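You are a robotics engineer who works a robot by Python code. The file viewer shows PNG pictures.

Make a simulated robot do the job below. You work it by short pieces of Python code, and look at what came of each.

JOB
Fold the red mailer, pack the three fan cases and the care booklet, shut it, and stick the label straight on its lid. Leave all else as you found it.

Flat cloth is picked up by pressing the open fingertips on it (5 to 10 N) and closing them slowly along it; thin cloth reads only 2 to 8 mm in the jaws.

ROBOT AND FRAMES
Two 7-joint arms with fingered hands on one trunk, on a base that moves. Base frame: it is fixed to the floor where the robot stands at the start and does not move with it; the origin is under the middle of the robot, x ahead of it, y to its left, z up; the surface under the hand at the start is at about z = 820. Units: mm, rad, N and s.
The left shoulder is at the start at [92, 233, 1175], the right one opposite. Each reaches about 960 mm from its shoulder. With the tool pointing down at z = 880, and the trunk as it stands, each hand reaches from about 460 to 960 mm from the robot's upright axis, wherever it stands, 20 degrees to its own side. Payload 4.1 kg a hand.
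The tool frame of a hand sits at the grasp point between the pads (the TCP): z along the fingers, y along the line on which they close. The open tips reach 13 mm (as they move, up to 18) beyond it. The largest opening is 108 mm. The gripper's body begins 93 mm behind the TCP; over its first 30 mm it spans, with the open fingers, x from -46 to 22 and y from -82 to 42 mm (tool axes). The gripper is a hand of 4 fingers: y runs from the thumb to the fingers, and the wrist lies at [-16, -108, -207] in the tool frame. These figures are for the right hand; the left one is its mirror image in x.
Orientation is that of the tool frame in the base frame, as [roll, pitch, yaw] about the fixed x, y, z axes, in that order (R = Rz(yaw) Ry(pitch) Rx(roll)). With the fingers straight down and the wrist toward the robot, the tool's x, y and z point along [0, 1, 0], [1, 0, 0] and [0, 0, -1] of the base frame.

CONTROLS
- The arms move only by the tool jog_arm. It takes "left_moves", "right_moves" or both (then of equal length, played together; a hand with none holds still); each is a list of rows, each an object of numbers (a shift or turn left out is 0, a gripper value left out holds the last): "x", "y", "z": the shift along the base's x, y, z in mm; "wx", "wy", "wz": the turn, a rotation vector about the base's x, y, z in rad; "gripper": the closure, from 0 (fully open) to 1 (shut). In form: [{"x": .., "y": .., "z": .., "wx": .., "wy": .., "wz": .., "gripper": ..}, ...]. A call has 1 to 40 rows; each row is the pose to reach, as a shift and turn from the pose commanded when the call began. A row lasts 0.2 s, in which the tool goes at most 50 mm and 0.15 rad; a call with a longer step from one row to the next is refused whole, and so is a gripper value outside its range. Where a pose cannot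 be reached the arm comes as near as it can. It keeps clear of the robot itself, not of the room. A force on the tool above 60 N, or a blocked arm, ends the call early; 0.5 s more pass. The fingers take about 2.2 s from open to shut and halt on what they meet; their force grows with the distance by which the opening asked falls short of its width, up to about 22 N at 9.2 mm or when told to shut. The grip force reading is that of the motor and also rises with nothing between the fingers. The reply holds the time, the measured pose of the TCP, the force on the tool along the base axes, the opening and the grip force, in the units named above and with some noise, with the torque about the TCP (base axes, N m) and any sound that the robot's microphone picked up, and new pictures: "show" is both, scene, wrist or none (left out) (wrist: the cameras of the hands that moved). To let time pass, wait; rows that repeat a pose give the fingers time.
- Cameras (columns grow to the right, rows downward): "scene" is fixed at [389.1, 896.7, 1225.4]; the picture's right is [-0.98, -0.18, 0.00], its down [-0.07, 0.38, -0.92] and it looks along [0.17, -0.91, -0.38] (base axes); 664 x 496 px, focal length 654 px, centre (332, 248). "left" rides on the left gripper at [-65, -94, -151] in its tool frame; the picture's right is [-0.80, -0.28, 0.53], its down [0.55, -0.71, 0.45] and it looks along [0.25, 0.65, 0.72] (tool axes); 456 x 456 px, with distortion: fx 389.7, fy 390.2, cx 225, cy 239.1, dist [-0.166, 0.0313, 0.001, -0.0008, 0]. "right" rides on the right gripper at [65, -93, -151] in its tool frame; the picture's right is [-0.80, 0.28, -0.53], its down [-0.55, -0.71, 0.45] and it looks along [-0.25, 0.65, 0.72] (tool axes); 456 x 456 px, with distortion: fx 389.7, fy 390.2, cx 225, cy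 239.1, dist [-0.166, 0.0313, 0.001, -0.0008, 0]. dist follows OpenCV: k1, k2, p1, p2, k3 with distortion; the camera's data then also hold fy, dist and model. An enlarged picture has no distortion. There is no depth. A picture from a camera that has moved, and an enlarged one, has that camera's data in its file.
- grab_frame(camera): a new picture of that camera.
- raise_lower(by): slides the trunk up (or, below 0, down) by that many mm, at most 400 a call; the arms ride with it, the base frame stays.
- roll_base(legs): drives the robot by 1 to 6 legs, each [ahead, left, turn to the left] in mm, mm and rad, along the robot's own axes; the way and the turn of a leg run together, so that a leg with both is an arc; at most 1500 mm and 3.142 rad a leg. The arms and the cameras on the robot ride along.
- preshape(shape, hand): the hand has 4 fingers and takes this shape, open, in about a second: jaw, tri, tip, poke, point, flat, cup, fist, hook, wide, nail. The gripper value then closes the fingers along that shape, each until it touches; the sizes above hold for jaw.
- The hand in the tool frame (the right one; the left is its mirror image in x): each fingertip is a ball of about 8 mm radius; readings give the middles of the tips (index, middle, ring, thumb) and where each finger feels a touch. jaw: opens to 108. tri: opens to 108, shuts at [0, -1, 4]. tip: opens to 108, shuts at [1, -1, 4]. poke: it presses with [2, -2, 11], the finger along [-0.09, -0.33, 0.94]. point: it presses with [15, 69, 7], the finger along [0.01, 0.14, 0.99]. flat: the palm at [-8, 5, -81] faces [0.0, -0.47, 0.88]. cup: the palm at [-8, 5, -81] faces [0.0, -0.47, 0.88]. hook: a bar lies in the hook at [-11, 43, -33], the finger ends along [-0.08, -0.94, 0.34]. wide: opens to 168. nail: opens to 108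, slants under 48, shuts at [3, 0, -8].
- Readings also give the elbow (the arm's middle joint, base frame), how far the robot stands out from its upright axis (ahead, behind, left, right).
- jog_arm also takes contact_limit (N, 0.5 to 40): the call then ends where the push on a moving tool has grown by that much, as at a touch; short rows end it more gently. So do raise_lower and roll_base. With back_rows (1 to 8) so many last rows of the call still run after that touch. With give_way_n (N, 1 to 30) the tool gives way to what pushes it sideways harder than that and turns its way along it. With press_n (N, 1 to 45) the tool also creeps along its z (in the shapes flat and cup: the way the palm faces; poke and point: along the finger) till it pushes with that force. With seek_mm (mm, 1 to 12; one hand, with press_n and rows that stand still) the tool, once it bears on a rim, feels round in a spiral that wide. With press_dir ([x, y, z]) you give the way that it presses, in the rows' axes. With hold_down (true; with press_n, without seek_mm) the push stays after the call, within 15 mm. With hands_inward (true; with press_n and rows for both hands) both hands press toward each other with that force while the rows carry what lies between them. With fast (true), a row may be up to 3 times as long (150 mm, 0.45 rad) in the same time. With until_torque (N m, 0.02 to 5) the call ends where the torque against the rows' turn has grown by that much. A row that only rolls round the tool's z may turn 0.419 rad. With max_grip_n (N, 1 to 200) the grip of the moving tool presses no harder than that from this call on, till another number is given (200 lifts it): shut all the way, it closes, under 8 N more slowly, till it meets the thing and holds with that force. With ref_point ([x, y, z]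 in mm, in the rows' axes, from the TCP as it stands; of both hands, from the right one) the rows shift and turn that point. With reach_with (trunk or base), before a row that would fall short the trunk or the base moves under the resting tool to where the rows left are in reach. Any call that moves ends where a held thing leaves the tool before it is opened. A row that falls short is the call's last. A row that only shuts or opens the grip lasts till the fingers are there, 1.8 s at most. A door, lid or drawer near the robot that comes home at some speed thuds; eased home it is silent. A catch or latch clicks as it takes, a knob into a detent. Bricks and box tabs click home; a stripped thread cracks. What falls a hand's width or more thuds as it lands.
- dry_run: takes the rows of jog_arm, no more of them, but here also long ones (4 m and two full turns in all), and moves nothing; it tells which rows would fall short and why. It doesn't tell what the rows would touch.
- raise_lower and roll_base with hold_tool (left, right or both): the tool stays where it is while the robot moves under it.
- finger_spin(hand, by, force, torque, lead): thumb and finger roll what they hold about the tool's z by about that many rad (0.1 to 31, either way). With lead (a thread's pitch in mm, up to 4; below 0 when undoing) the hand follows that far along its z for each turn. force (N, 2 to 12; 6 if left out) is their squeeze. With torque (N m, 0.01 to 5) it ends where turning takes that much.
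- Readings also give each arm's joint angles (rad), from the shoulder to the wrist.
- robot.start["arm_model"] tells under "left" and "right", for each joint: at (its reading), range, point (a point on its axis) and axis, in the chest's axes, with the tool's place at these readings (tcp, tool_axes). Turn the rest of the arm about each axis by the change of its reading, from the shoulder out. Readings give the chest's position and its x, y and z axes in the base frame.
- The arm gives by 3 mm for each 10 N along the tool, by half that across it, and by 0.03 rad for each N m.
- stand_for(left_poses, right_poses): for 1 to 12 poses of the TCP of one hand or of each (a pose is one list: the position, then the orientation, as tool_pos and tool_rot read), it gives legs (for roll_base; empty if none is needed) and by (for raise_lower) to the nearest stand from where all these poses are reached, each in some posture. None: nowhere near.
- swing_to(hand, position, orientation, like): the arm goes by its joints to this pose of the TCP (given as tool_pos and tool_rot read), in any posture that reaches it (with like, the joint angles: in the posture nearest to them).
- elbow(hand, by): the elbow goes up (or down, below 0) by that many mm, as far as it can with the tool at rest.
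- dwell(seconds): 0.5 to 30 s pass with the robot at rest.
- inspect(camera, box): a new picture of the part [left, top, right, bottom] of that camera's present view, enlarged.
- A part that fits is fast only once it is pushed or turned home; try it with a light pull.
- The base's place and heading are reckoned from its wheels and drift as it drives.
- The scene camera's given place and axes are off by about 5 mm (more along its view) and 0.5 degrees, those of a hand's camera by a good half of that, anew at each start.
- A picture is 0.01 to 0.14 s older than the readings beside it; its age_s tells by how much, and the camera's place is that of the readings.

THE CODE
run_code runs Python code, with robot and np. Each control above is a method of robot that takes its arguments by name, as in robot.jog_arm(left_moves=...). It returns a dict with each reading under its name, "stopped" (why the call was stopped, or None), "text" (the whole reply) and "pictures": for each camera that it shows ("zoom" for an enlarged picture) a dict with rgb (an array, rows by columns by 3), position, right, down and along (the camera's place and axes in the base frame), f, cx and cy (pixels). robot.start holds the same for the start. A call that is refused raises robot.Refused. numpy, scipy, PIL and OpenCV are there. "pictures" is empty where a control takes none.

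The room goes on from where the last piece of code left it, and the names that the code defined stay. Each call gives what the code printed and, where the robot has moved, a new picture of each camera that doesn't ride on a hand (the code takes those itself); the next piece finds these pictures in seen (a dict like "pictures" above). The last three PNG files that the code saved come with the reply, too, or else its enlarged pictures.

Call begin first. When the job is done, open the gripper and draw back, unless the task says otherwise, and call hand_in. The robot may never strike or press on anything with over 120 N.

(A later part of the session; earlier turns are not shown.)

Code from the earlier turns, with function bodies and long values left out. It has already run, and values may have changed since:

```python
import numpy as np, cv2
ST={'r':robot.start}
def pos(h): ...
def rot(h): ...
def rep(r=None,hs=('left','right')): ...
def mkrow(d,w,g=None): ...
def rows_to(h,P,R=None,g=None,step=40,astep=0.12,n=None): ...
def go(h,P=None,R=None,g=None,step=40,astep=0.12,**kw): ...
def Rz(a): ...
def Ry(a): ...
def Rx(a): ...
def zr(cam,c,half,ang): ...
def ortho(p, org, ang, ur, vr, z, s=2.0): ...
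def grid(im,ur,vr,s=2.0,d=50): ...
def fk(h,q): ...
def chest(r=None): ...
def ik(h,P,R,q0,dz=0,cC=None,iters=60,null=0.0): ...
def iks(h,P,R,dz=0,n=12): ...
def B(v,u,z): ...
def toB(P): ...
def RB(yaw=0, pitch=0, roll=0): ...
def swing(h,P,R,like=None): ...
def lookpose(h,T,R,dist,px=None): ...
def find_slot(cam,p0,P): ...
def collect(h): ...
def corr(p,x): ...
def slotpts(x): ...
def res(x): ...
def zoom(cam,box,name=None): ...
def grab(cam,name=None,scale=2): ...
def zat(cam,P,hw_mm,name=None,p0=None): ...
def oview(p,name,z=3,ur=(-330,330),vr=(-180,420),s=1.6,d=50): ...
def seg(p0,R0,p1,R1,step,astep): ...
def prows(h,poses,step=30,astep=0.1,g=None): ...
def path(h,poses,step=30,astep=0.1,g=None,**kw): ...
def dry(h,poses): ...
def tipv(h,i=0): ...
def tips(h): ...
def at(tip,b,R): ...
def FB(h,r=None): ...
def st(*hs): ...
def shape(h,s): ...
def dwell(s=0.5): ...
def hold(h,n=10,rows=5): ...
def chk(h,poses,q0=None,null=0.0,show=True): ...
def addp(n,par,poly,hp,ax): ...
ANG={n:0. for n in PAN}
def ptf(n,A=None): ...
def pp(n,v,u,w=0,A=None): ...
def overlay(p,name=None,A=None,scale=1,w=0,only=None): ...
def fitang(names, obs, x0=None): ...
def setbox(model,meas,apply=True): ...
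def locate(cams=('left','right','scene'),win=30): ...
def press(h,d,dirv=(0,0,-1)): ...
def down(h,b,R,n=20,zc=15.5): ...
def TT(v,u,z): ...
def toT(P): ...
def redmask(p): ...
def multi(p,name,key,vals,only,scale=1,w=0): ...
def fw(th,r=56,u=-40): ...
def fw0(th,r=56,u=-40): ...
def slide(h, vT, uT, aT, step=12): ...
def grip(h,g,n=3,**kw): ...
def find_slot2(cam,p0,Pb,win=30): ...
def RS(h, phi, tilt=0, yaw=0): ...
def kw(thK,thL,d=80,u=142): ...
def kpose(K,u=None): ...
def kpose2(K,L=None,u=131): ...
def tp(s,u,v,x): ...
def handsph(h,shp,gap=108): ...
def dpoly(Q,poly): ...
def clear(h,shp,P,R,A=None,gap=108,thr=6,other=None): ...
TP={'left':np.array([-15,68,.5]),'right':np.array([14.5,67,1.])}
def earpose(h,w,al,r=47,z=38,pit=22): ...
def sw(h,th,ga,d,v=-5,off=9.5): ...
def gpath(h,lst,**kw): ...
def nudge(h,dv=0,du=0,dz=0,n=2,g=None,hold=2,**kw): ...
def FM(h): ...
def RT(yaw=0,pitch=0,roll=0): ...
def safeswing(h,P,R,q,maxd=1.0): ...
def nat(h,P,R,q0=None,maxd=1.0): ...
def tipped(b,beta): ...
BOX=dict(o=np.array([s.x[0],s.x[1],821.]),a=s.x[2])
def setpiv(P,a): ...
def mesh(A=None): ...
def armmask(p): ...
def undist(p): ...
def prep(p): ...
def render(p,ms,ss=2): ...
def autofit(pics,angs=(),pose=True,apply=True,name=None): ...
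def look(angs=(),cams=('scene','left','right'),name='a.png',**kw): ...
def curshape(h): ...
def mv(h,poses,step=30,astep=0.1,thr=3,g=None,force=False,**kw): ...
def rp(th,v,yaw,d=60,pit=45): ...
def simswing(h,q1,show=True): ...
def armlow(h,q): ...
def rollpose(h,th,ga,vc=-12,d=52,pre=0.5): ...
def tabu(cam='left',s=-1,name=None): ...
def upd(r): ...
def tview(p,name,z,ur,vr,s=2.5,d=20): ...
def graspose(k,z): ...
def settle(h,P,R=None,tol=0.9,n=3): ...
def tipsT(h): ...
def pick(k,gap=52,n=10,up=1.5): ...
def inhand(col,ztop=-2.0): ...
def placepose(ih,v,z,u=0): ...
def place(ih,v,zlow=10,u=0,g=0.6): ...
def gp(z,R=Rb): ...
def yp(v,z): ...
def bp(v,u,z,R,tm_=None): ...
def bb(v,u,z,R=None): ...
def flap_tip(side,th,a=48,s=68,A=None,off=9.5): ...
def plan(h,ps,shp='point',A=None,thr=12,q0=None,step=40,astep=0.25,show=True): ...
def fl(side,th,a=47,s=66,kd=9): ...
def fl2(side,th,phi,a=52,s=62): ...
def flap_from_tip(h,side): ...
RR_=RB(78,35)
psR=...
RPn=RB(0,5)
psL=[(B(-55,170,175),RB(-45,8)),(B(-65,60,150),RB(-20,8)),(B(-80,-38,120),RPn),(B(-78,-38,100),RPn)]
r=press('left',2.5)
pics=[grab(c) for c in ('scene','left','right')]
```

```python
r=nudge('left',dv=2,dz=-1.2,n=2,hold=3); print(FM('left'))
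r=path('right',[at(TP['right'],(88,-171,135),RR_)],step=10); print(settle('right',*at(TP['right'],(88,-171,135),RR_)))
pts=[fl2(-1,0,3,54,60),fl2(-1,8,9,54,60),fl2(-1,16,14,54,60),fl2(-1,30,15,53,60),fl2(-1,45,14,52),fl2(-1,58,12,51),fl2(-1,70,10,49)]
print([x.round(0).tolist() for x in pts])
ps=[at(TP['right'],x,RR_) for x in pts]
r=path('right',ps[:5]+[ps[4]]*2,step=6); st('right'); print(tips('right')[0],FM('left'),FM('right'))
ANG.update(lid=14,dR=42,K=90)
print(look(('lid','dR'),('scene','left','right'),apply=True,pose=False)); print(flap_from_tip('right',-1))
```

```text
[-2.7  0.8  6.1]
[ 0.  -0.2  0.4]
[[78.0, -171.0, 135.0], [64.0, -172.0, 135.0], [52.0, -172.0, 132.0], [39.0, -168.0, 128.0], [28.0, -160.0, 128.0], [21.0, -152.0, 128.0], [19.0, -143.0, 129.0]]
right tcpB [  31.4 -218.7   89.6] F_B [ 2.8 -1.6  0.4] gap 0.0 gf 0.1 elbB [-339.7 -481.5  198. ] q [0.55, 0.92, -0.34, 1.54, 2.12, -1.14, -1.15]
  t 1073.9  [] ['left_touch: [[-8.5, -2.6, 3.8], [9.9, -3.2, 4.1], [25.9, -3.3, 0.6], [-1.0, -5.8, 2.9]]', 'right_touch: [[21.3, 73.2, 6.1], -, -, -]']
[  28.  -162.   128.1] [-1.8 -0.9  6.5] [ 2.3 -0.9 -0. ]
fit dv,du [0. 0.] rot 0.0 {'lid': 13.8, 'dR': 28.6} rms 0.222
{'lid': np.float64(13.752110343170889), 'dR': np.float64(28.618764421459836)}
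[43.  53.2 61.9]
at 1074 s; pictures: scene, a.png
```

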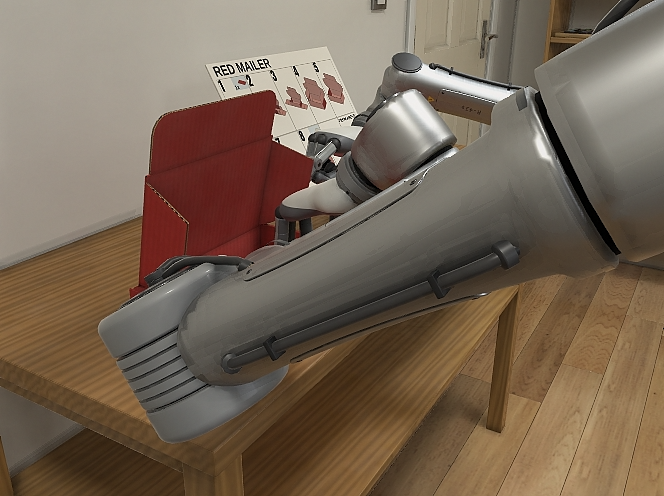

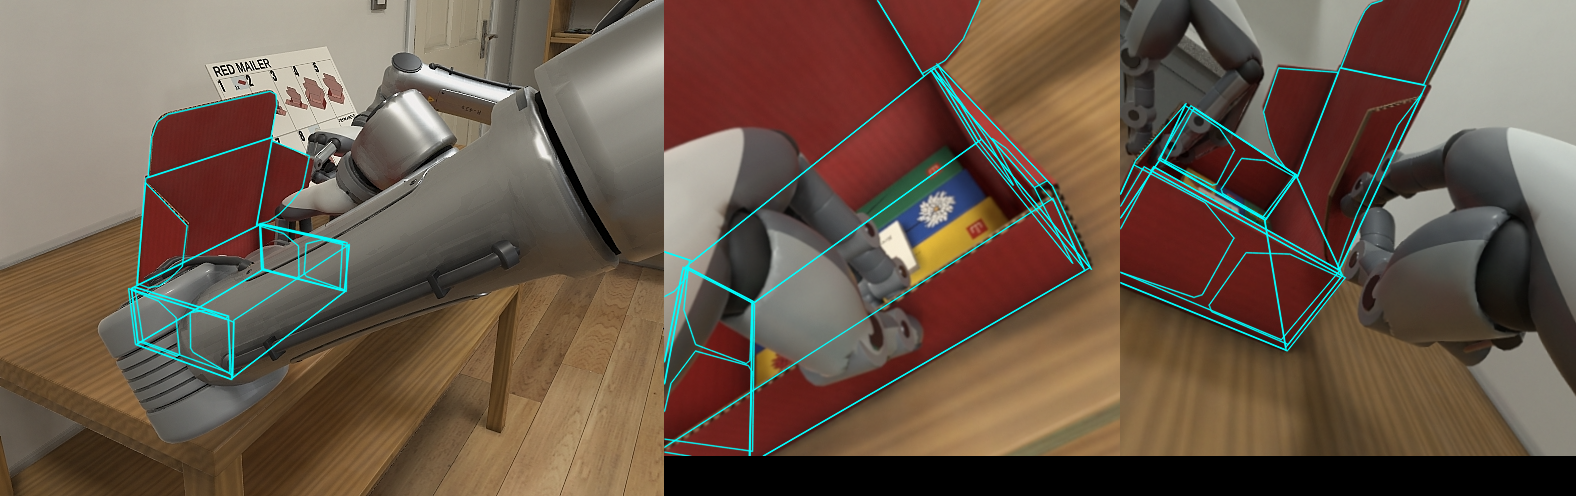

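```python
pts=pts[5:]+[np.array(x,float) for x in ((19,-133,131),(21,-122,134),(25,-111,138),(30,-100,141))]
ps=[at(TP['right'],x,RR_) for x in pts]
for P,R in ps[-2:]: print(clear('right','point',P,R,{'dR':122,'lid':2},100,6,other=('left','jaw',pos('left'),rot('left'),0)))
r=path('right',ps+[ps[-1]]*2,step=6); st('right'); print(tips('right')[0],FM('left'),FM('right'))
ANG.update(lid=2,dR=120,K=89.5)
print(look(('lid',),('scene','left','right'),apply=True,pose=False)); print(flap_from_tip('right',-1))
ps=[at(TP['right'],x,RR_) for x in ((25,-115,140),(22,-135,138),(15,-180,150))]
r=path('right',ps+[ps[-1]]*3,step=8); st('right')
ANG.update(dR=86)
zr=zat('right',B(35,-117,150),100,'z1.png'); zs=zat('scene',B(45,-117,170),70,'z2.png')
```

```text
dR:i2=-4 dR:i1=5
right tcpB [  31.6 -155.5  100.8] F_B [-1.7 -1.6  0.5] gap 0.0 gf 0.1 elbB [-327.9 -466.1  193.1] q [0.59, 0.87, -0.41, 1.66, 2.04, -1.02, -1.03]
  t 1077.6  [] ['left_touch: [[-8.5, -1.9, 4.3], [10.2, -2.2, 4.4], [27.0, -3.4, 0.1], [-0.6, -4.6, 3.5]]', 'right_touch: [[10.4, 75.0, 5.1], -, -, -]']
[ 28.3 -98.  139.9] [0.  1.4 5. ] [-0.6 -2.1 -0.2]
fit dv,du [0. 0.] rot 0.0 {'lid': 1.4} rms 0.384
{'lid': np.float64(1.4050535070818033)}
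[125.   46.1  65.5]
right tcpB [  17.8 -237.8  111.4] F_B [ 0.   0.  -0.2] gap 0.0 gf 0.1 elbB [-350.9 -495.9  213.3] q [0.53, 0.96, -0.29, 1.58, 2.16, -1.17, -1.14]
  t 1081.1  [] ['left_touch: [[-8.2, -1.8, 4.3], [9.4, -2.0, 4.7], [26.4, -3.5, -0.3], [-0.8, -4.9, 2.9]]']
at 1081 s; pictures: scene, a.png, z1.png, z2.png
```

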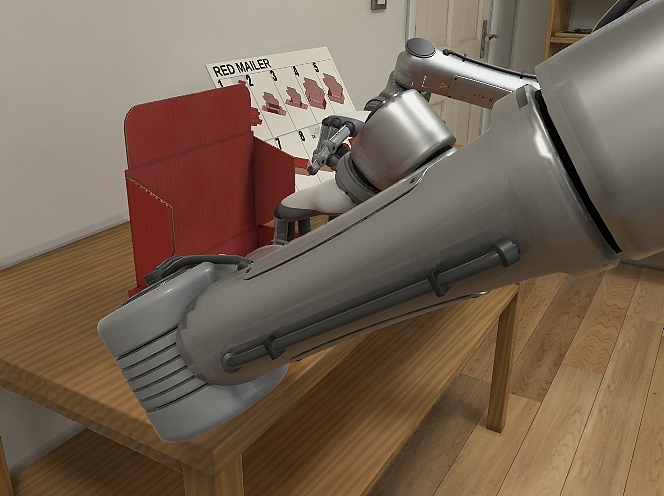

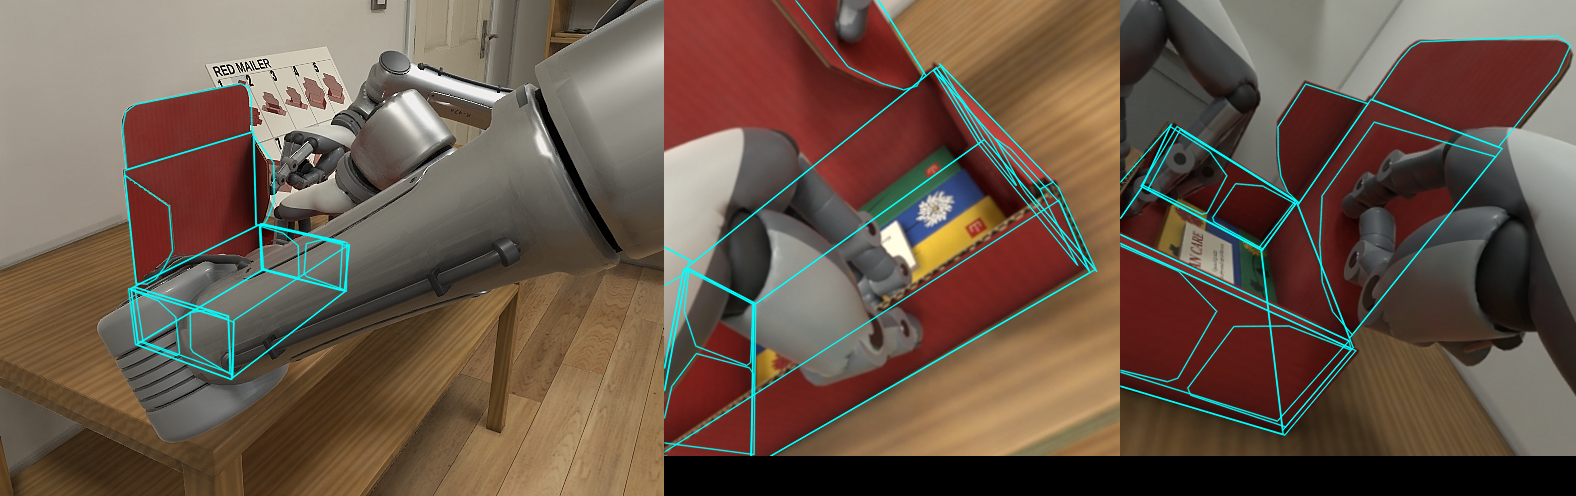

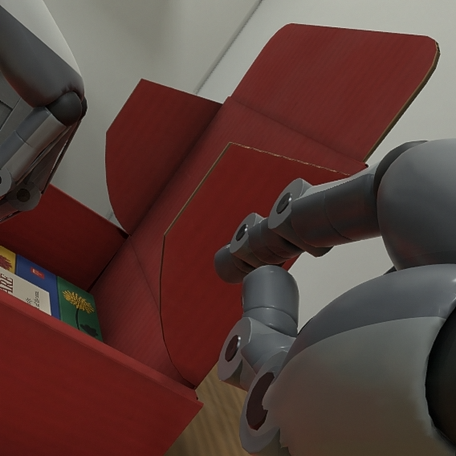

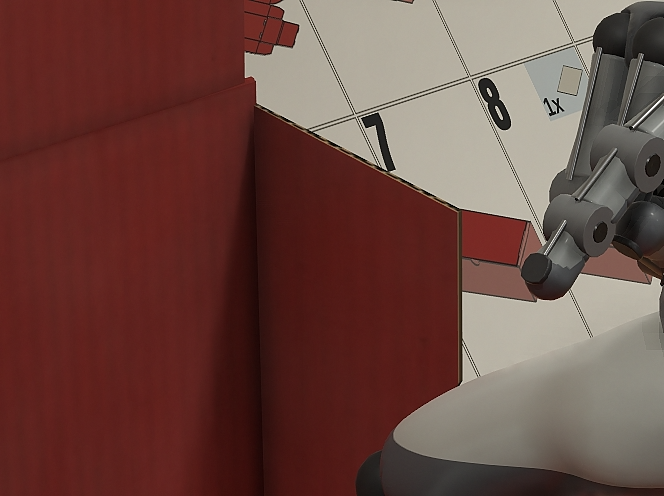

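```python
r=nudge('left',dz=2.5,n=2,hold=1); r=grip('left',0.6,3)
r=path('left',[(B(-80,-38,105),RPn),(B(-85,10,150),RB(-10,10))],step=15); st('left')
pics=[grab(c) for c in ('scene','left','right')]
print(autofit(pics,('lid','K','F'),pose=True,name='a.png')); print(BOX)
zl=grab('left','l.png')
zs=zat('scene',B(45,0,170),170,'z2.png')
```

```text
left tcpB [-85.3   9.2 149.9] F_B [-0.1  0.2  0.1] gap 44.6 gf 0.1 elbB [-186.9  365.   213. ] q [1.0, 0.49, -1.19, 2.33, 0.32, -1.87, 1.48]
  t 1086.7  [] []
fit dv,du [1.  2.3] rot 1.15 {'lid': 0.4, 'K': 90.9, 'F': 87.6} rms 0.196
{'lid': np.float64(0.3731219069127094), 'K': np.float64(90.86806762135686), 'F': np.float64(87.57320202552965)}
{'o': array([635.8, 182.2, 821. ]), 'a': np.float64(-18.514068150335564)}
at 1087 s; pictures: scene, a.png, l.png, z2.png
```

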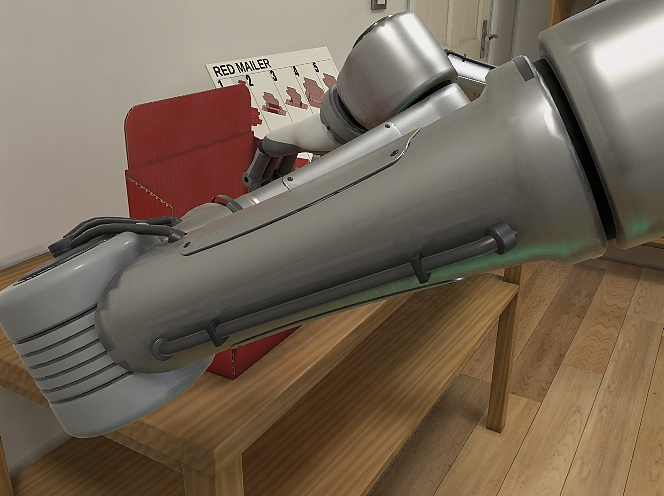

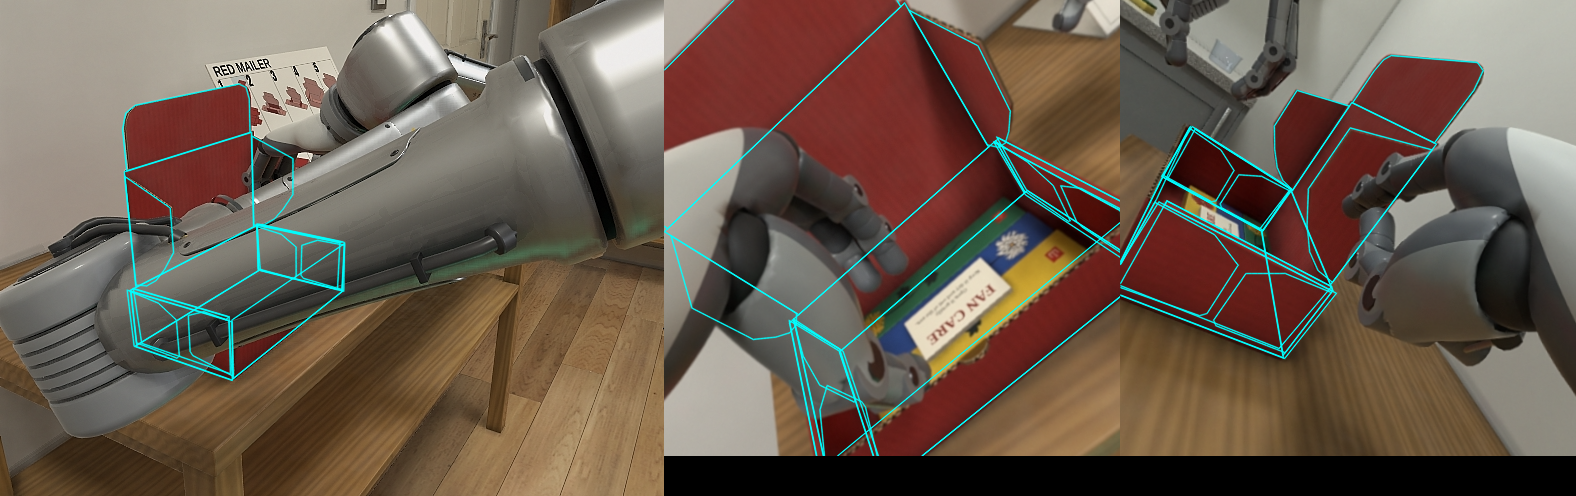

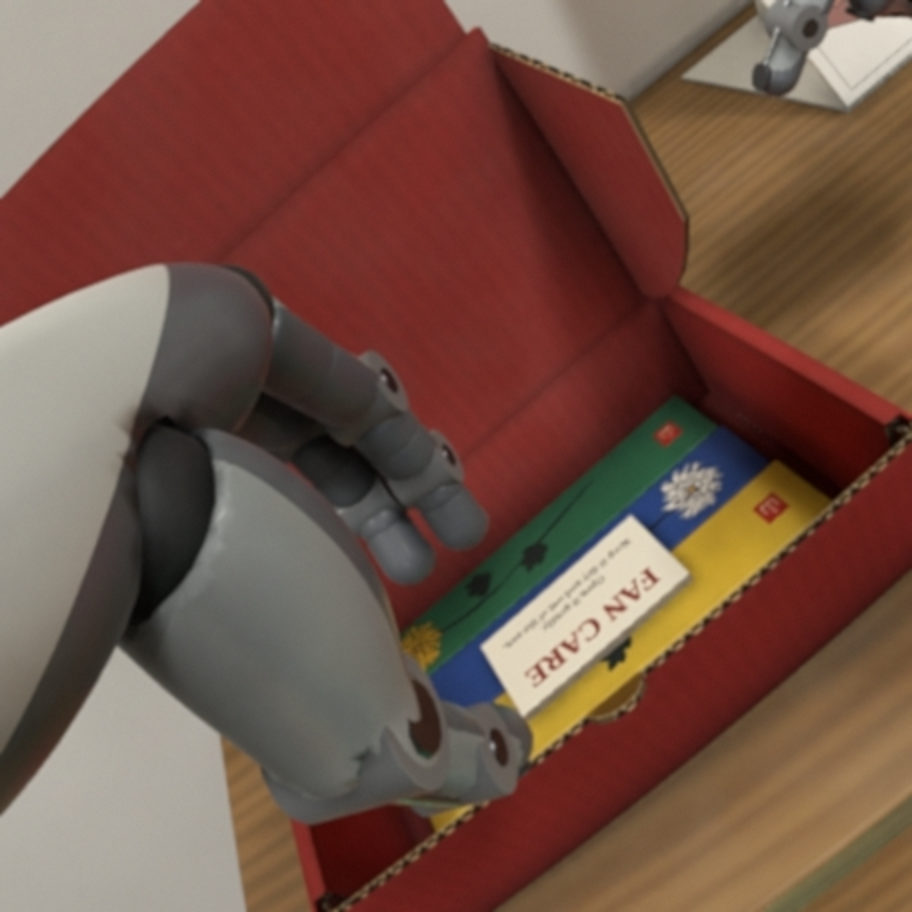

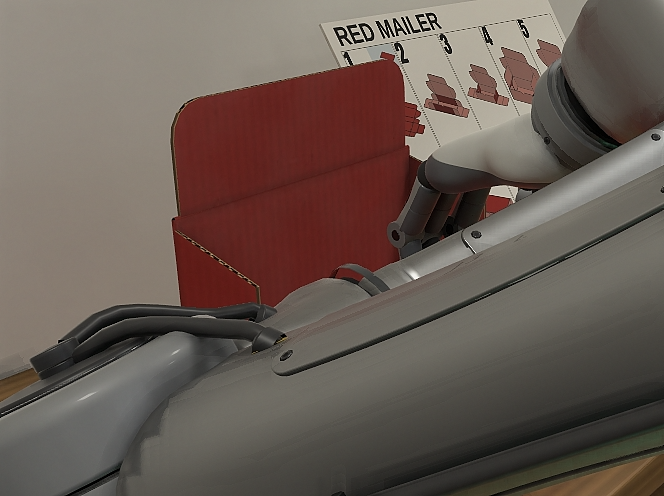

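```python
A=fitang(['dR'],[(zl,'dR',(256,-181.5,0),(311,50)),(zl,'dR',(205,-181.5,0),(344,109))],[86])
A2=fitang(['dR','dL'],[(zr,'dR',(256,-181.5,0),(230,143)),(zr,'dR',(205,-181.5,0),(164,236)),(zr,'dL',(256,181.5,0),(142,79)),(zr,'dL',(205,181.5,0),(107,132))],[86,88])
def tuck_tip(th,phi,a=55,u=-85,off=9.5,K=90): return pp('tuck',284.3+a,u,-off,{'K':K,'lid':phi,'tuck':th})
def lid_tip(phi,s=110,u=-58,off=9.5,K=90): return pp('lid',145.2+s,u,off,{'K':K,'lid':phi})
print(tuck_tip(0,1),tuck_tip(50,1),tuck_tip(100,1),lid_tip(1))
for yw,tl,ph in ((20,-5,90),(30,-5,90),(20,-5,110),(30,0,120),(25,5,135)):
    Rs=RS('left',ph,tl,yw); P,R=at(TP['left'],lid_tip(1),Rs)
    q,e,m,pts=ik('left',P,R,np.array(ST['r']['left_joint angles']),null=0.0)
    print(yw,tl,ph,np.round(q,2).tolist(),round(e,1),round(m,2),armlow('left',q),toB(pts[5]),clear('left','point',P,R,{'tuck':100},100,10))
for th in (0,50,100):
    P,R=at(TP['right'],tuck_tip(th,1),RR_); chk('right',[(P,R)]); print(clear('right','point',P,R,{'tuck':th},100,10))
```

```text
{'dR': 82.7} res [2.2 1.  1.2 2.6]
{'dR': 82.8, 'dL': 73.5} res [-0.3 -1.9 -1.5  2.7 -0.   0.2  0.1  2.1]
[ 77.8 -85.  269.2] [ 32.5 -85.  256.1] [ 13.5 -85.  212.9] [ 60.3 -58.  184.8]
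20 -5 90 [0.22, -0.01, -0.67, 1.78, -0.53, -0.37, 2.24] 0.0 0.4 (65, 457) [-173.2   75.2  136.1] lid:i2=-3 lid:i1=2
30 -5 90 [0.21, -0.07, -0.69, 1.69, -0.99, -0.47, 2.61] 0.0 0.33 (54, 425) [-192.8   32.7  136.1] lid:i2=-3 lid:i1=5
20 -5 110 [0.13, -0.2, -0.42, 1.54, -0.86, 0.15, 2.09] 0.0 0.2 (-4, 452) [-151.8   77.6   78.7] F:wrist0=-7 F:palm0=-3 F:wrist1=3 lid:i2=-3 lid:i1=2
30 0 120 [0.52, 0.31, -0.97, 1.48, -1.57, -0.67, 3.0] 77.5 0.0 (-33, 471) [-160.8   55.9   71.8] F:palm0=-8 F:wrist0=-7 F:wrist1=9 lid:i2=-3 lid:i1=5
25 5 135 [0.16, -0.31, -0.17, 1.42, -1.11, 0.48, 1.78] 0.0 0.09 (-41, 475) [-124.6   98.8   58.9] F:wrist0=-32 F:wrist1=-24 F:palm0=8 lid:i2=-2 lid:i1=4 lid:r0=10 eFL:wrist1=-6 eFL:wrist0=4 oL:wrist1=-3 oL:wrist0=8 sL:wrist1=-0 sL:wrist0=6 iL:wrist1=-1 iL:wrist0=5 TABLE:wrist1=-3
  [0.86, 0.89, -0.42, 1.55, 2.06, -1.09, -0.86] err 0.0 m 0.8 elb [-270.9 -448.7  260.2] wr [  48.  -347.7  337.6]
tuck:i2=-2 tuck:i1=-2
  [0.74, 0.96, -0.4, 1.74, 2.06, -1.01, -0.81] err 0.0 m 0.77 elb [-307.  -475.   248.7] wr [   2.7 -347.7  324.5]
tuck:i2=1 tuck:i1=9
  [0.65, 0.95, -0.4, 1.79, 2.05, -0.98, -0.86] err 0.0 m 0.73 elb [-328.5 -479.6  226.3] wr [ -16.4 -347.7  281.3]
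tuck:i2=-0
at 1087 s; pictures: none, as the robot has not moved
```

```python
ANG['dR']=83
for yw,pt in ((0,60),(-20,60),(-20,68),(-35,65)):
    Rs=RB(yw,pt); P,R=at(TP['left'],lid_tip(1,112),Rs)
    q,e,m,pts=ik('left',P,R,np.array(ST['r']['left_joint angles']),null=0.0)
    print(yw,pt,np.round(q,2).tolist(),round(e,1),round(m,2),armlow('left',q),toB(pts[3]),toB(pts[5]),clear('left','point',P,R,{'tuck':88},100,12,other=('right','point',*at(TP['right'],tuck_tip(88,1),RR_),100)))
Rs=RB(-20,65)
psL=[at(TP['left'],(-20,-10,190),RB(-20,35)),at(TP['left'],(20,-50,188),Rs),at(TP['left'],lid_tip(1,112)-[8,0,0],Rs)]
q=plan('left',psL)
psR=[at(TP['right'],(20,-200,260),RR_),at(TP['right'],(100,-190,270),RR_),at(TP['right'],(95,-85,270),RR_)]
q=plan('right',psR)
```

```text
0 60 [1.01, 0.31, -1.6, 1.67, -0.67, -1.72, 1.83] 0.0 0.28 (50, 404) [-186.5  303.4  183.6] [-207.2  -27.3  140.5] lid:i2=-2 tuck:i0=-2 tuck:i1=-2 tuck:i2=4 HAND:i0/i2=14
-20 60 [0.87, 0.51, -1.44, 1.76, -0.87, -1.19, 1.86] 0.0 0.76 (35, 488) [-216.1  392.5  167.9] [-180.6   62.3  140.5] lid:i2=-2 lid:i1=12 tuck:i0=-2 tuck:i1=-2 tuck:r0=2
-20 68 [0.86, 0.49, -1.46, 1.63, -1.07, -1.2, 2.01] 0.2 0.81 (-1, 478) [-218.3  383.7  160.8] [-172.2   59.2  103.7] lid:i2=-1 tuck:i0=4 tuck:i1=4 tuck:i2=7
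-35 65 [0.69, 0.56, -1.14, 1.63, -1.29, -0.64, 2.13] 0.0 0.87 (13, 536) [-262.4  424.8  131.1] [-137.1  117.6  117.4] F:wrist1=12 lid:i2=-1 lid:i1=11 lid:r1=11 tuck:m0=1 tuck:i0=2 tuck:i1=2
  [-76.0, 15.0, 152.0] [0.97, 0.57, -1.32, 2.35, 0.02, -1.7, 1.47] e 0.2 m 0.17 low (182, 557) 
  [-66.0, 22.0, 154.0] [0.91, 0.65, -1.41, 2.32, -0.29, -1.51, 1.5] e 0.2 m 0.19 low (174, 568) 
  [-45.0, 6.0, 145.0] [0.86, 0.62, -1.45, 2.17, -0.54, -1.4, 1.58] e 0.1 m 0.34 low (139, 543) 
  [-24.0, -10.0, 137.0] [0.83, 0.57, -1.46, 1.99, -0.79, -1.3, 1.71] e 0.1 m 0.52 low (91, 521) 
  [-2.0, -27.0, 129.0] [0.81, 0.52, -1.47, 1.79, -1.02, -1.25, 1.88] e 0.2 m 0.72 low (36, 495) 
  [30.0, -35.0, 128.0] [0.85, 0.5, -1.45, 1.7, -1.0, -1.2, 1.93] e 0.0 m 0.81 low (15, 482) lid:i2=6
every row is in reach
  [15.0, -246.0, 148.0] [0.57, 0.99, -0.28, 1.57, 2.19, -1.19, -1.09] e 0.0 m 0.67 low (149, 114) 
  [19.0, -252.0, 184.0] [0.61, 1.03, -0.26, 1.58, 2.21, -1.21, -1.04] e 0.0 m 0.65 low (180, 146) 
  [22.0, -257.0, 221.0] [0.66, 1.06, -0.24, 1.58, 2.23, -1.23, -0.99] e 0.0 m 0.63 low (207, 175) 
  [48.0, -254.0, 224.0] [0.74, 1.01, -0.28, 1.48, 2.2, -1.27, -1.0] e 0.0 m 0.66 low (208, 175) 
  [75.0, -250.0, 228.0] [0.82, 0.96, -0.3, 1.37, 2.18, -1.31, -1.02] e 0.0 m 0.68 low (209, 177) 
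  [102.0, -247.0, 231.0] [0.9, 0.91, -0.33, 1.24, 2.15, -1.35, -1.06] e 0.0 m 0.66 low (214, 181) 
  [100.0, -212.0, 231.0] [0.89, 0.9, -0.35, 1.33, 2.13, -1.27, -1.0] e 0.0 m 0.74 low (209, 177) 
  [98.0, -177.0, 231.0] [0.89, 0.87, -0.38, 1.41, 2.09, -1.2, -0.94] e 0.0 m 0.77 low (206, 175) 
  [97.0, -142.0, 231.0] [0.89, 0.85, -0.42, 1.47, 2.06, -1.13, -0.88] e 0.0 m 0.81 low (202, 175) 
every row is in reach
at 1087 s; pictures: scene
```

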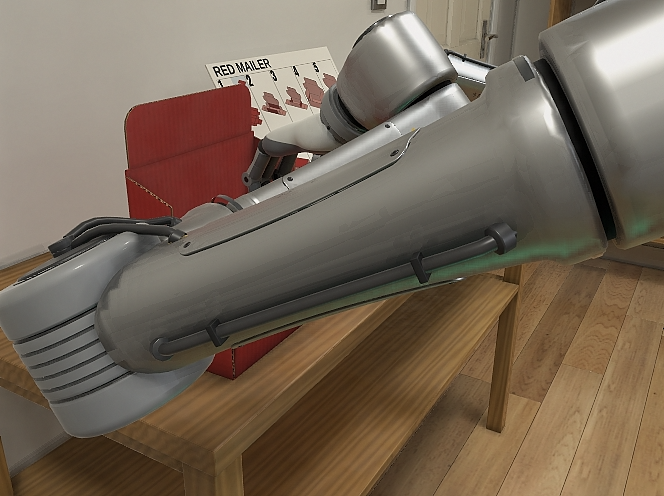

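```python
r=mv('right',psR,step=25); print(settle('right',*psR[-1]))
r=path('left',[(B(-100,15,160),RB(-10,15))],step=20)
r=shape('left','point'); TP['left']=tipv('left',0); print(TP['left'])
Rs=RB(-5,58)
psL=[at(TP['left'],(-15,-20,192),RB(-8,35)),at(TP['left'],(20,-52,188),Rs),at(TP['left'],lid_tip(1,112)-[10,0,0],Rs)]
q=plan('left',psL)
r=mv('left',psL,step=20,astep=0.08); print(settle('left',*psL[-1])); st(); print(armlow('left',ST['r']['left_joint angles']))
pics=[grab(c) for c in ('scene','left','right')]
print(autofit(pics,('lid',),pose=True,name='a.png')); print(BOX)
```

```text
[-0.3  0.  -0.2]
[-15.   69.4  -1.5]
  [-84.0, 8.0, 156.0] [1.0, 0.49, -1.37, 2.33, -0.04, -1.88, 1.56] e 0.1 m 0.13 low (171, 537) 
  [-68.0, 3.0, 151.0] [1.0, 0.48, -1.49, 2.24, -0.27, -1.83, 1.62] e 0.1 m 0.18 low (156, 518) 
  [-41.0, -16.0, 140.0] [1.0, 0.44, -1.58, 2.05, -0.5, -1.77, 1.7] e 0.2 m 0.24 low (130, 481) 
  [-14.0, -34.0, 128.0] [1.0, 0.37, -1.65, 1.83, -0.69, -1.73, 1.82] e 0.2 m 0.27 low (81, 442) 
  [16.0, -40.0, 127.0] [1.02, 0.37, -1.63, 1.75, -0.66, -1.66, 1.85] e 0.0 m 0.34 low (59, 430) lid:i2=8
every row is in reach
[-0.3 -0.7 -0.4]
left tcpB [ 16.2 -39.2 127.6] F_B [-0.3  0.3 -0.6] gap 0.0 gf 0.1 elbB [-183.5  328.8  194.9] q [1.03, 0.37, -1.64, 1.76, -0.66, -1.68, 1.85]
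right tcpB [  97.3 -142.2  231.1] F_B [0.4 0.7 0.5] gap 0.0 gf 0.0 elbB [-259.8 -443.9  267.5] q [0.89, 0.86, -0.43, 1.49, 2.07, -1.11, -0.88]
  t 1098.7  [] []
(61, 432)
fit dv,du [4.1 2.7] rot -0.44 {'lid': 1.9} rms 0.291
{'lid': np.float64(1.9345073794760137)}
{'o': array([640.5, 183.5, 821. ]), 'a': np.float64(-18.94981072153109)}
at 1099 s; pictures: scene, a.png
```

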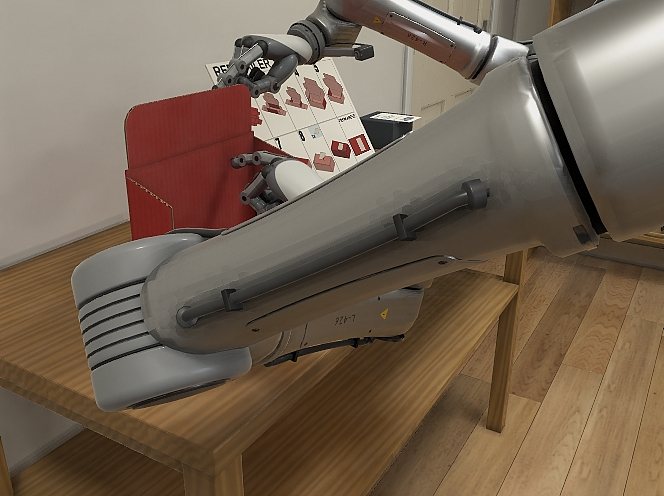

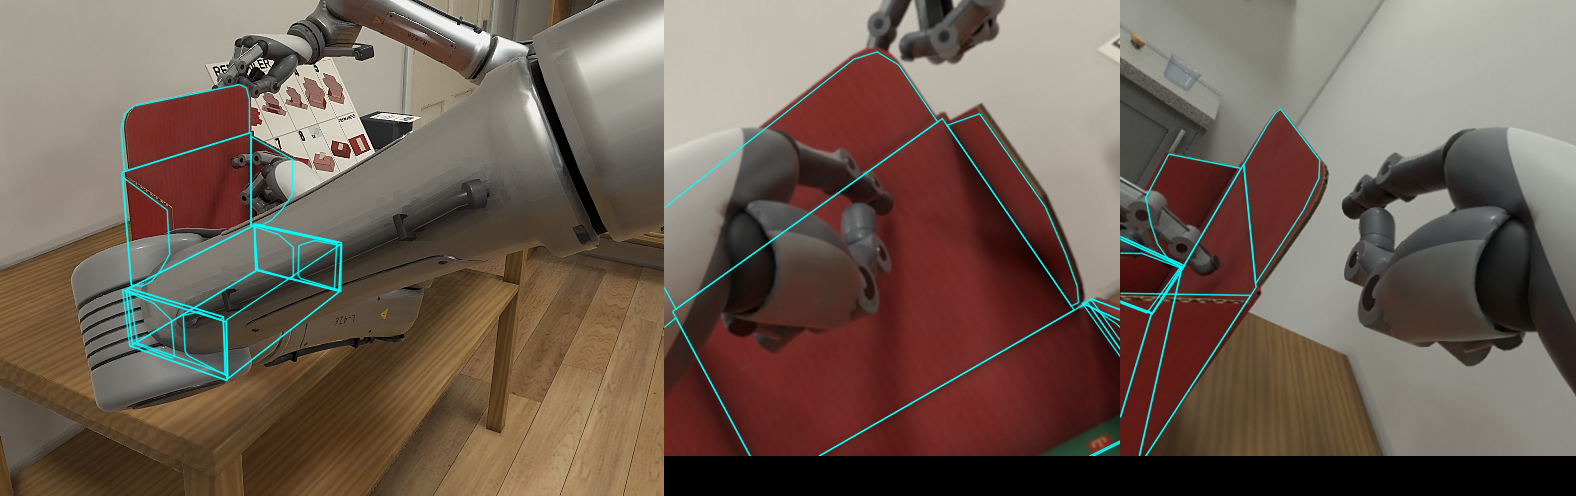

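```python
BOX['o']=np.array([635.3,181.3,821.]); BOX['a']=-19.0; ANG['K']=90
print(autofit(pics,('lid',),pose=False)); phi0=ANG['lid']
tgt=lid_tip(phi0,112)+[0.5,0,0]; print(tgt)
r=path('left',[at(TP['left'],tgt,Rs)],step=3); print(settle('left',*at(TP['left'],tgt,Rs)),tips('left')[0],FB('left'))
pts=[tuck_tip(th,phi0+d,a) for th,d,a in ((-6,0,56),(0,0,56),(10,1,56),(20,1,55),(30,1,54),(40,1,53))]
print([x.round(0).tolist() for x in pts])
ps=[at(TP['right'],x,RR_) for x in pts]
r=path('right',ps+[ps[-1]]*2,step=5); st(); print(tips('right')[0],FM('left'),FM('right'))
ANG.update(tuck=38)
pics=[grab(c) for c in ('scene','left','right')]
print(autofit(pics,('lid','tuck'),pose=False,name='a.png'))
```

```text
fit dv,du [0. 0.] rot 0.0 {'lid': 2.0} rms 0.366
{'lid': np.float64(2.014360523551419)}
[ 58.8 -58.  186.6]
[-2.4 -0.1 -0.3] [ 61.7 -57.5 185. ] [-0.1  0.4 -0.3]
[[80.0, -85.0, 269.0], [74.0, -85.0, 270.0], [61.0, -85.0, 271.0], [52.0, -85.0, 268.0], [43.0, -85.0, 264.0], [35.0, -85.0, 259.0]]
left tcpB [ 24.9 -42.8 126. ] F_B [-2.8 -1.8 -2. ] gap 103.8 gf 0.0 elbB [-184.   326.1  195.7] q [1.03, 0.37, -1.63, 1.74, -0.65, -1.65, 1.86]
right tcpB [  37.  -141.2  221.8] F_B [2.5 0.4 2.3] gap 0.0 gf 0.1 elbB [-305.5 -476.9  251.3] q [0.74, 0.96, -0.39, 1.76, 2.06, -1.01, -0.78]
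  t 1105.3  [] ['left_touch: [[-11.1, 74.3, 6.2], -, -, -]', 'right_touch: [[20.3, 67.1, 0.1], -, -, -]']
[ 35.2 -83.4 262.8] [-3.7 -0.6 -2. ] [3.2 0.9 2.2]
fit dv,du [0. 0.] rot 0.0 {'lid': -1.6, 'tuck': 38.6} rms 0.553
{'lid': np.float64(-1.5701171449293247), 'tuck': np.float64(38.60531507391236)}
at 1105 s; pictures: scene, a.png
```

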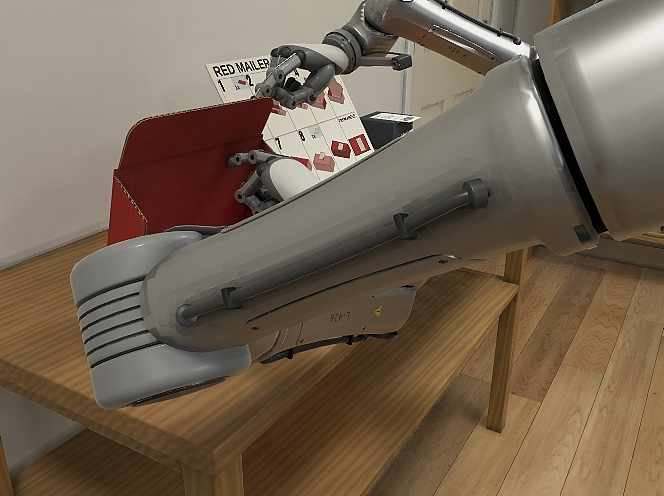

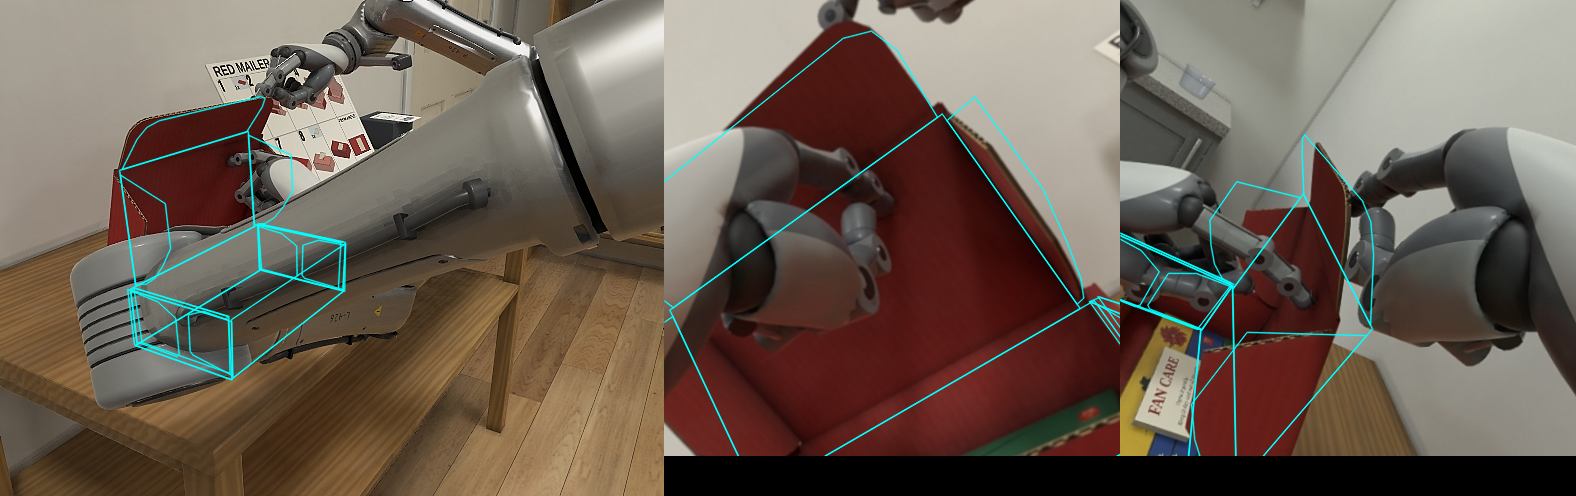

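```python
BOX['o']=B(25,0,0); BOX['a']-=3; ANG.update(lid=14,tuck=25)
print(autofit(pics,('lid','tuck'),pose=True)); print(autofit(pics,('lid','tuck','K'),pose=True,name='a.png')); print(BOX, toT(BOX['o']))
print(tips('left')[0],tips('right')[0])
```

```text
fit dv,du [16.6  7. ] rot -6.41 {'lid': 16.8, 'tuck': 15.1} rms 0.352
{'lid': np.float64(16.830933151683958), 'tuck': np.float64(15.086786628730211)}
fit dv,du [2.9 0.2] rot -0.05 {'lid': 15.8, 'tuck': 14.6, 'K': 91.4} rms 0.341
{'lid': np.float64(15.794224240734394), 'tuck': np.float64(14.645257065085577), 'K': np.float64(91.42614945441983)}
{'o': array([679.5, 172.2, 821. ]), 'a': np.float64(-28.456625788515773)} [ 179.7 -221.5    0. ]
[ 25.2 -64.2 182.5] [  5.2 -89.5 262.8]
at 1105 s; pictures: a.png
```

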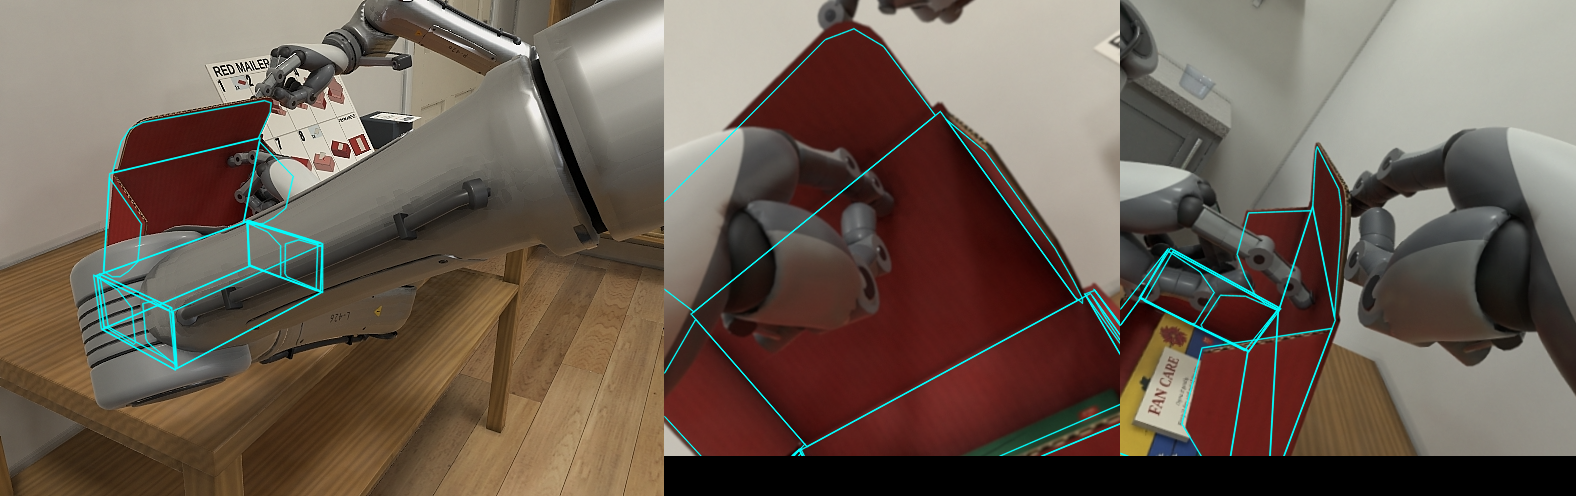

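```python
RR_=rot('right'); Rs=rot('left')
t=tips('right')[0]; r=path('right',[at(TP['right'],t+[20,0,6],RR_),at(TP['right'],t+[62,0,6],RR_)],step=6)
t=tips('left')[0]; r=path('left',[at(TP['left'],t+[-5,0,0],Rs)],step=6)
ANG.update(lid=5,tuck=2,K=90)
pics=[grab(c) for c in ('scene','left','right')]
print(autofit(pics,('lid','tuck'),pose=True)); print(autofit(pics,('lid','tuck'),pose=True,name='a.png')); print(BOX, toT(BOX['o']))
print(tips('left')[0],tips('right')[0])
```

```text
fit dv,du [ 5.7 -2.3] rot -0.6 {'lid': 6.9, 'tuck': 2.6} rms 0.279
{'lid': np.float64(6.917766980985934), 'tuck': np.float64(2.5938760353588757)}
fit dv,du [0.9 0.1] rot -0.09 {'lid': 7.4, 'tuck': 1.2} rms 0.283
{'lid': np.float64(7.427325871949047), 'tuck': np.float64(1.172857579510041)}
{'o': array([684.2, 167.2, 821. ]), 'a': np.float64(-29.14747685193631)} [ 185.9 -224.6    0. ]
[ 15.9 -57.8 179.4] [ 60.1 -85.9 269.7]
at 1109 s; pictures: scene, a.png
```

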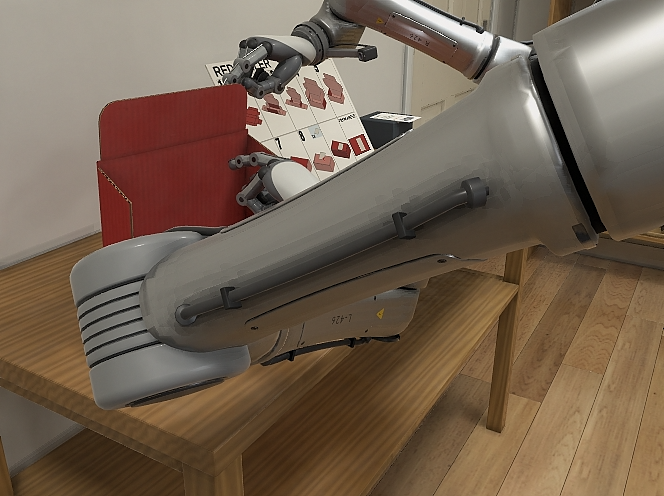

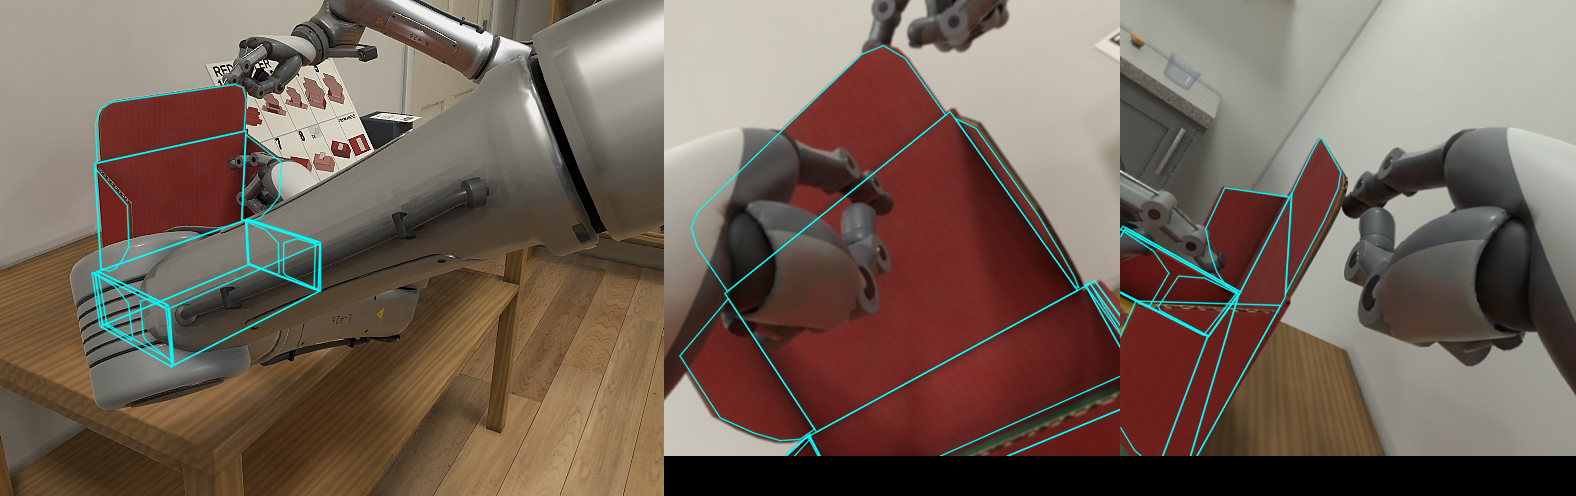

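```python
Rs=RB(0,58); RR_=RB(82,35)
for phi in (8,15):
    P,R=at(TP['left'],lid_tip(phi,130,-74),Rs)
    q,e,m,pts=ik('left',P,R,np.array(ST['r']['left_joint angles']),null=0.0)
    print(phi,np.round(q,2).tolist(),round(e,1),round(m,2),armlow('left',q),toB(pts[5]),clear('left','point',P,R,{'tuck':55,'lid':phi},100,12,other=('right','point',*at(TP['right'],tuck_tip(55,phi),RR_),100)))
P,R=at(TP['left'],lid_tip(15,110,-74),Rs); q,e,m,pts=ik('left',P,R,np.array(ST['r']['left_joint angles']),null=0.0); print(armlow('left',q),clear('left','point',P,R,{'tuck':75,'lid':15},100,12,other=('right','point',*at(TP['right'],tuck_tip(75,15),RR_),100)))
r=mv('right',[at(TP['right'],tuck_tip(-12,6,59,-84),RR_)],step=6,thr=-5)
r=mv('left',[at(TP['left'],lid_tip(6,130,-74)-[8,0,0],Rs)],step=8,astep=0.05); print(settle('left',*at(TP['left'],lid_tip(6,130,-74)-[8,0,0],Rs)))
pics=[grab(c) for c in ('scene','left','right')]
print(autofit(pics,('lid','tuck'),pose=False,name='a.png')); print(tips('left')[0],tips('right')[0],armlow('left',ST['r']['left_joint angles']))
```

```text
8 [1.09, 0.4, -1.62, 1.7, -0.62, -1.51, 1.91] 0.0 0.5 (55, 432) [-224.2  -42.7  160.7] lid:i2=-1 tuck:i2=2 tuck:i1=2 tuck:i0=7 HAND:i0/i2=13
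15 [1.08, 0.4, -1.64, 1.74, -0.64, -1.54, 1.9] 0.0 0.47 (56, 435) [-239.5  -42.8  156.4] lid:i2=-0 lid:i1=11 tuck:i2=-0 tuck:i1=-0 tuck:i0=2 HAND:i0/i2=8
(37, 429) lid:i2=-0 lid:i1=11 tuck:i0=3 tuck:i1=4 tuck:i2=11 HAND:i0/i2=8
[-0.8 -1.4 -1.3]
fit dv,du [0. 0.] rot 0.0 {'lid': 7.2, 'tuck': 2.5} rms 0.285
{'lid': np.float64(7.233026713940912), 'tuck': np.float64(2.488034727959956)}
[ 40.6 -73.  201.6] [ 72.9 -86.3 268.8] (60, 436)
at 1113 s; pictures: scene, a.png
```

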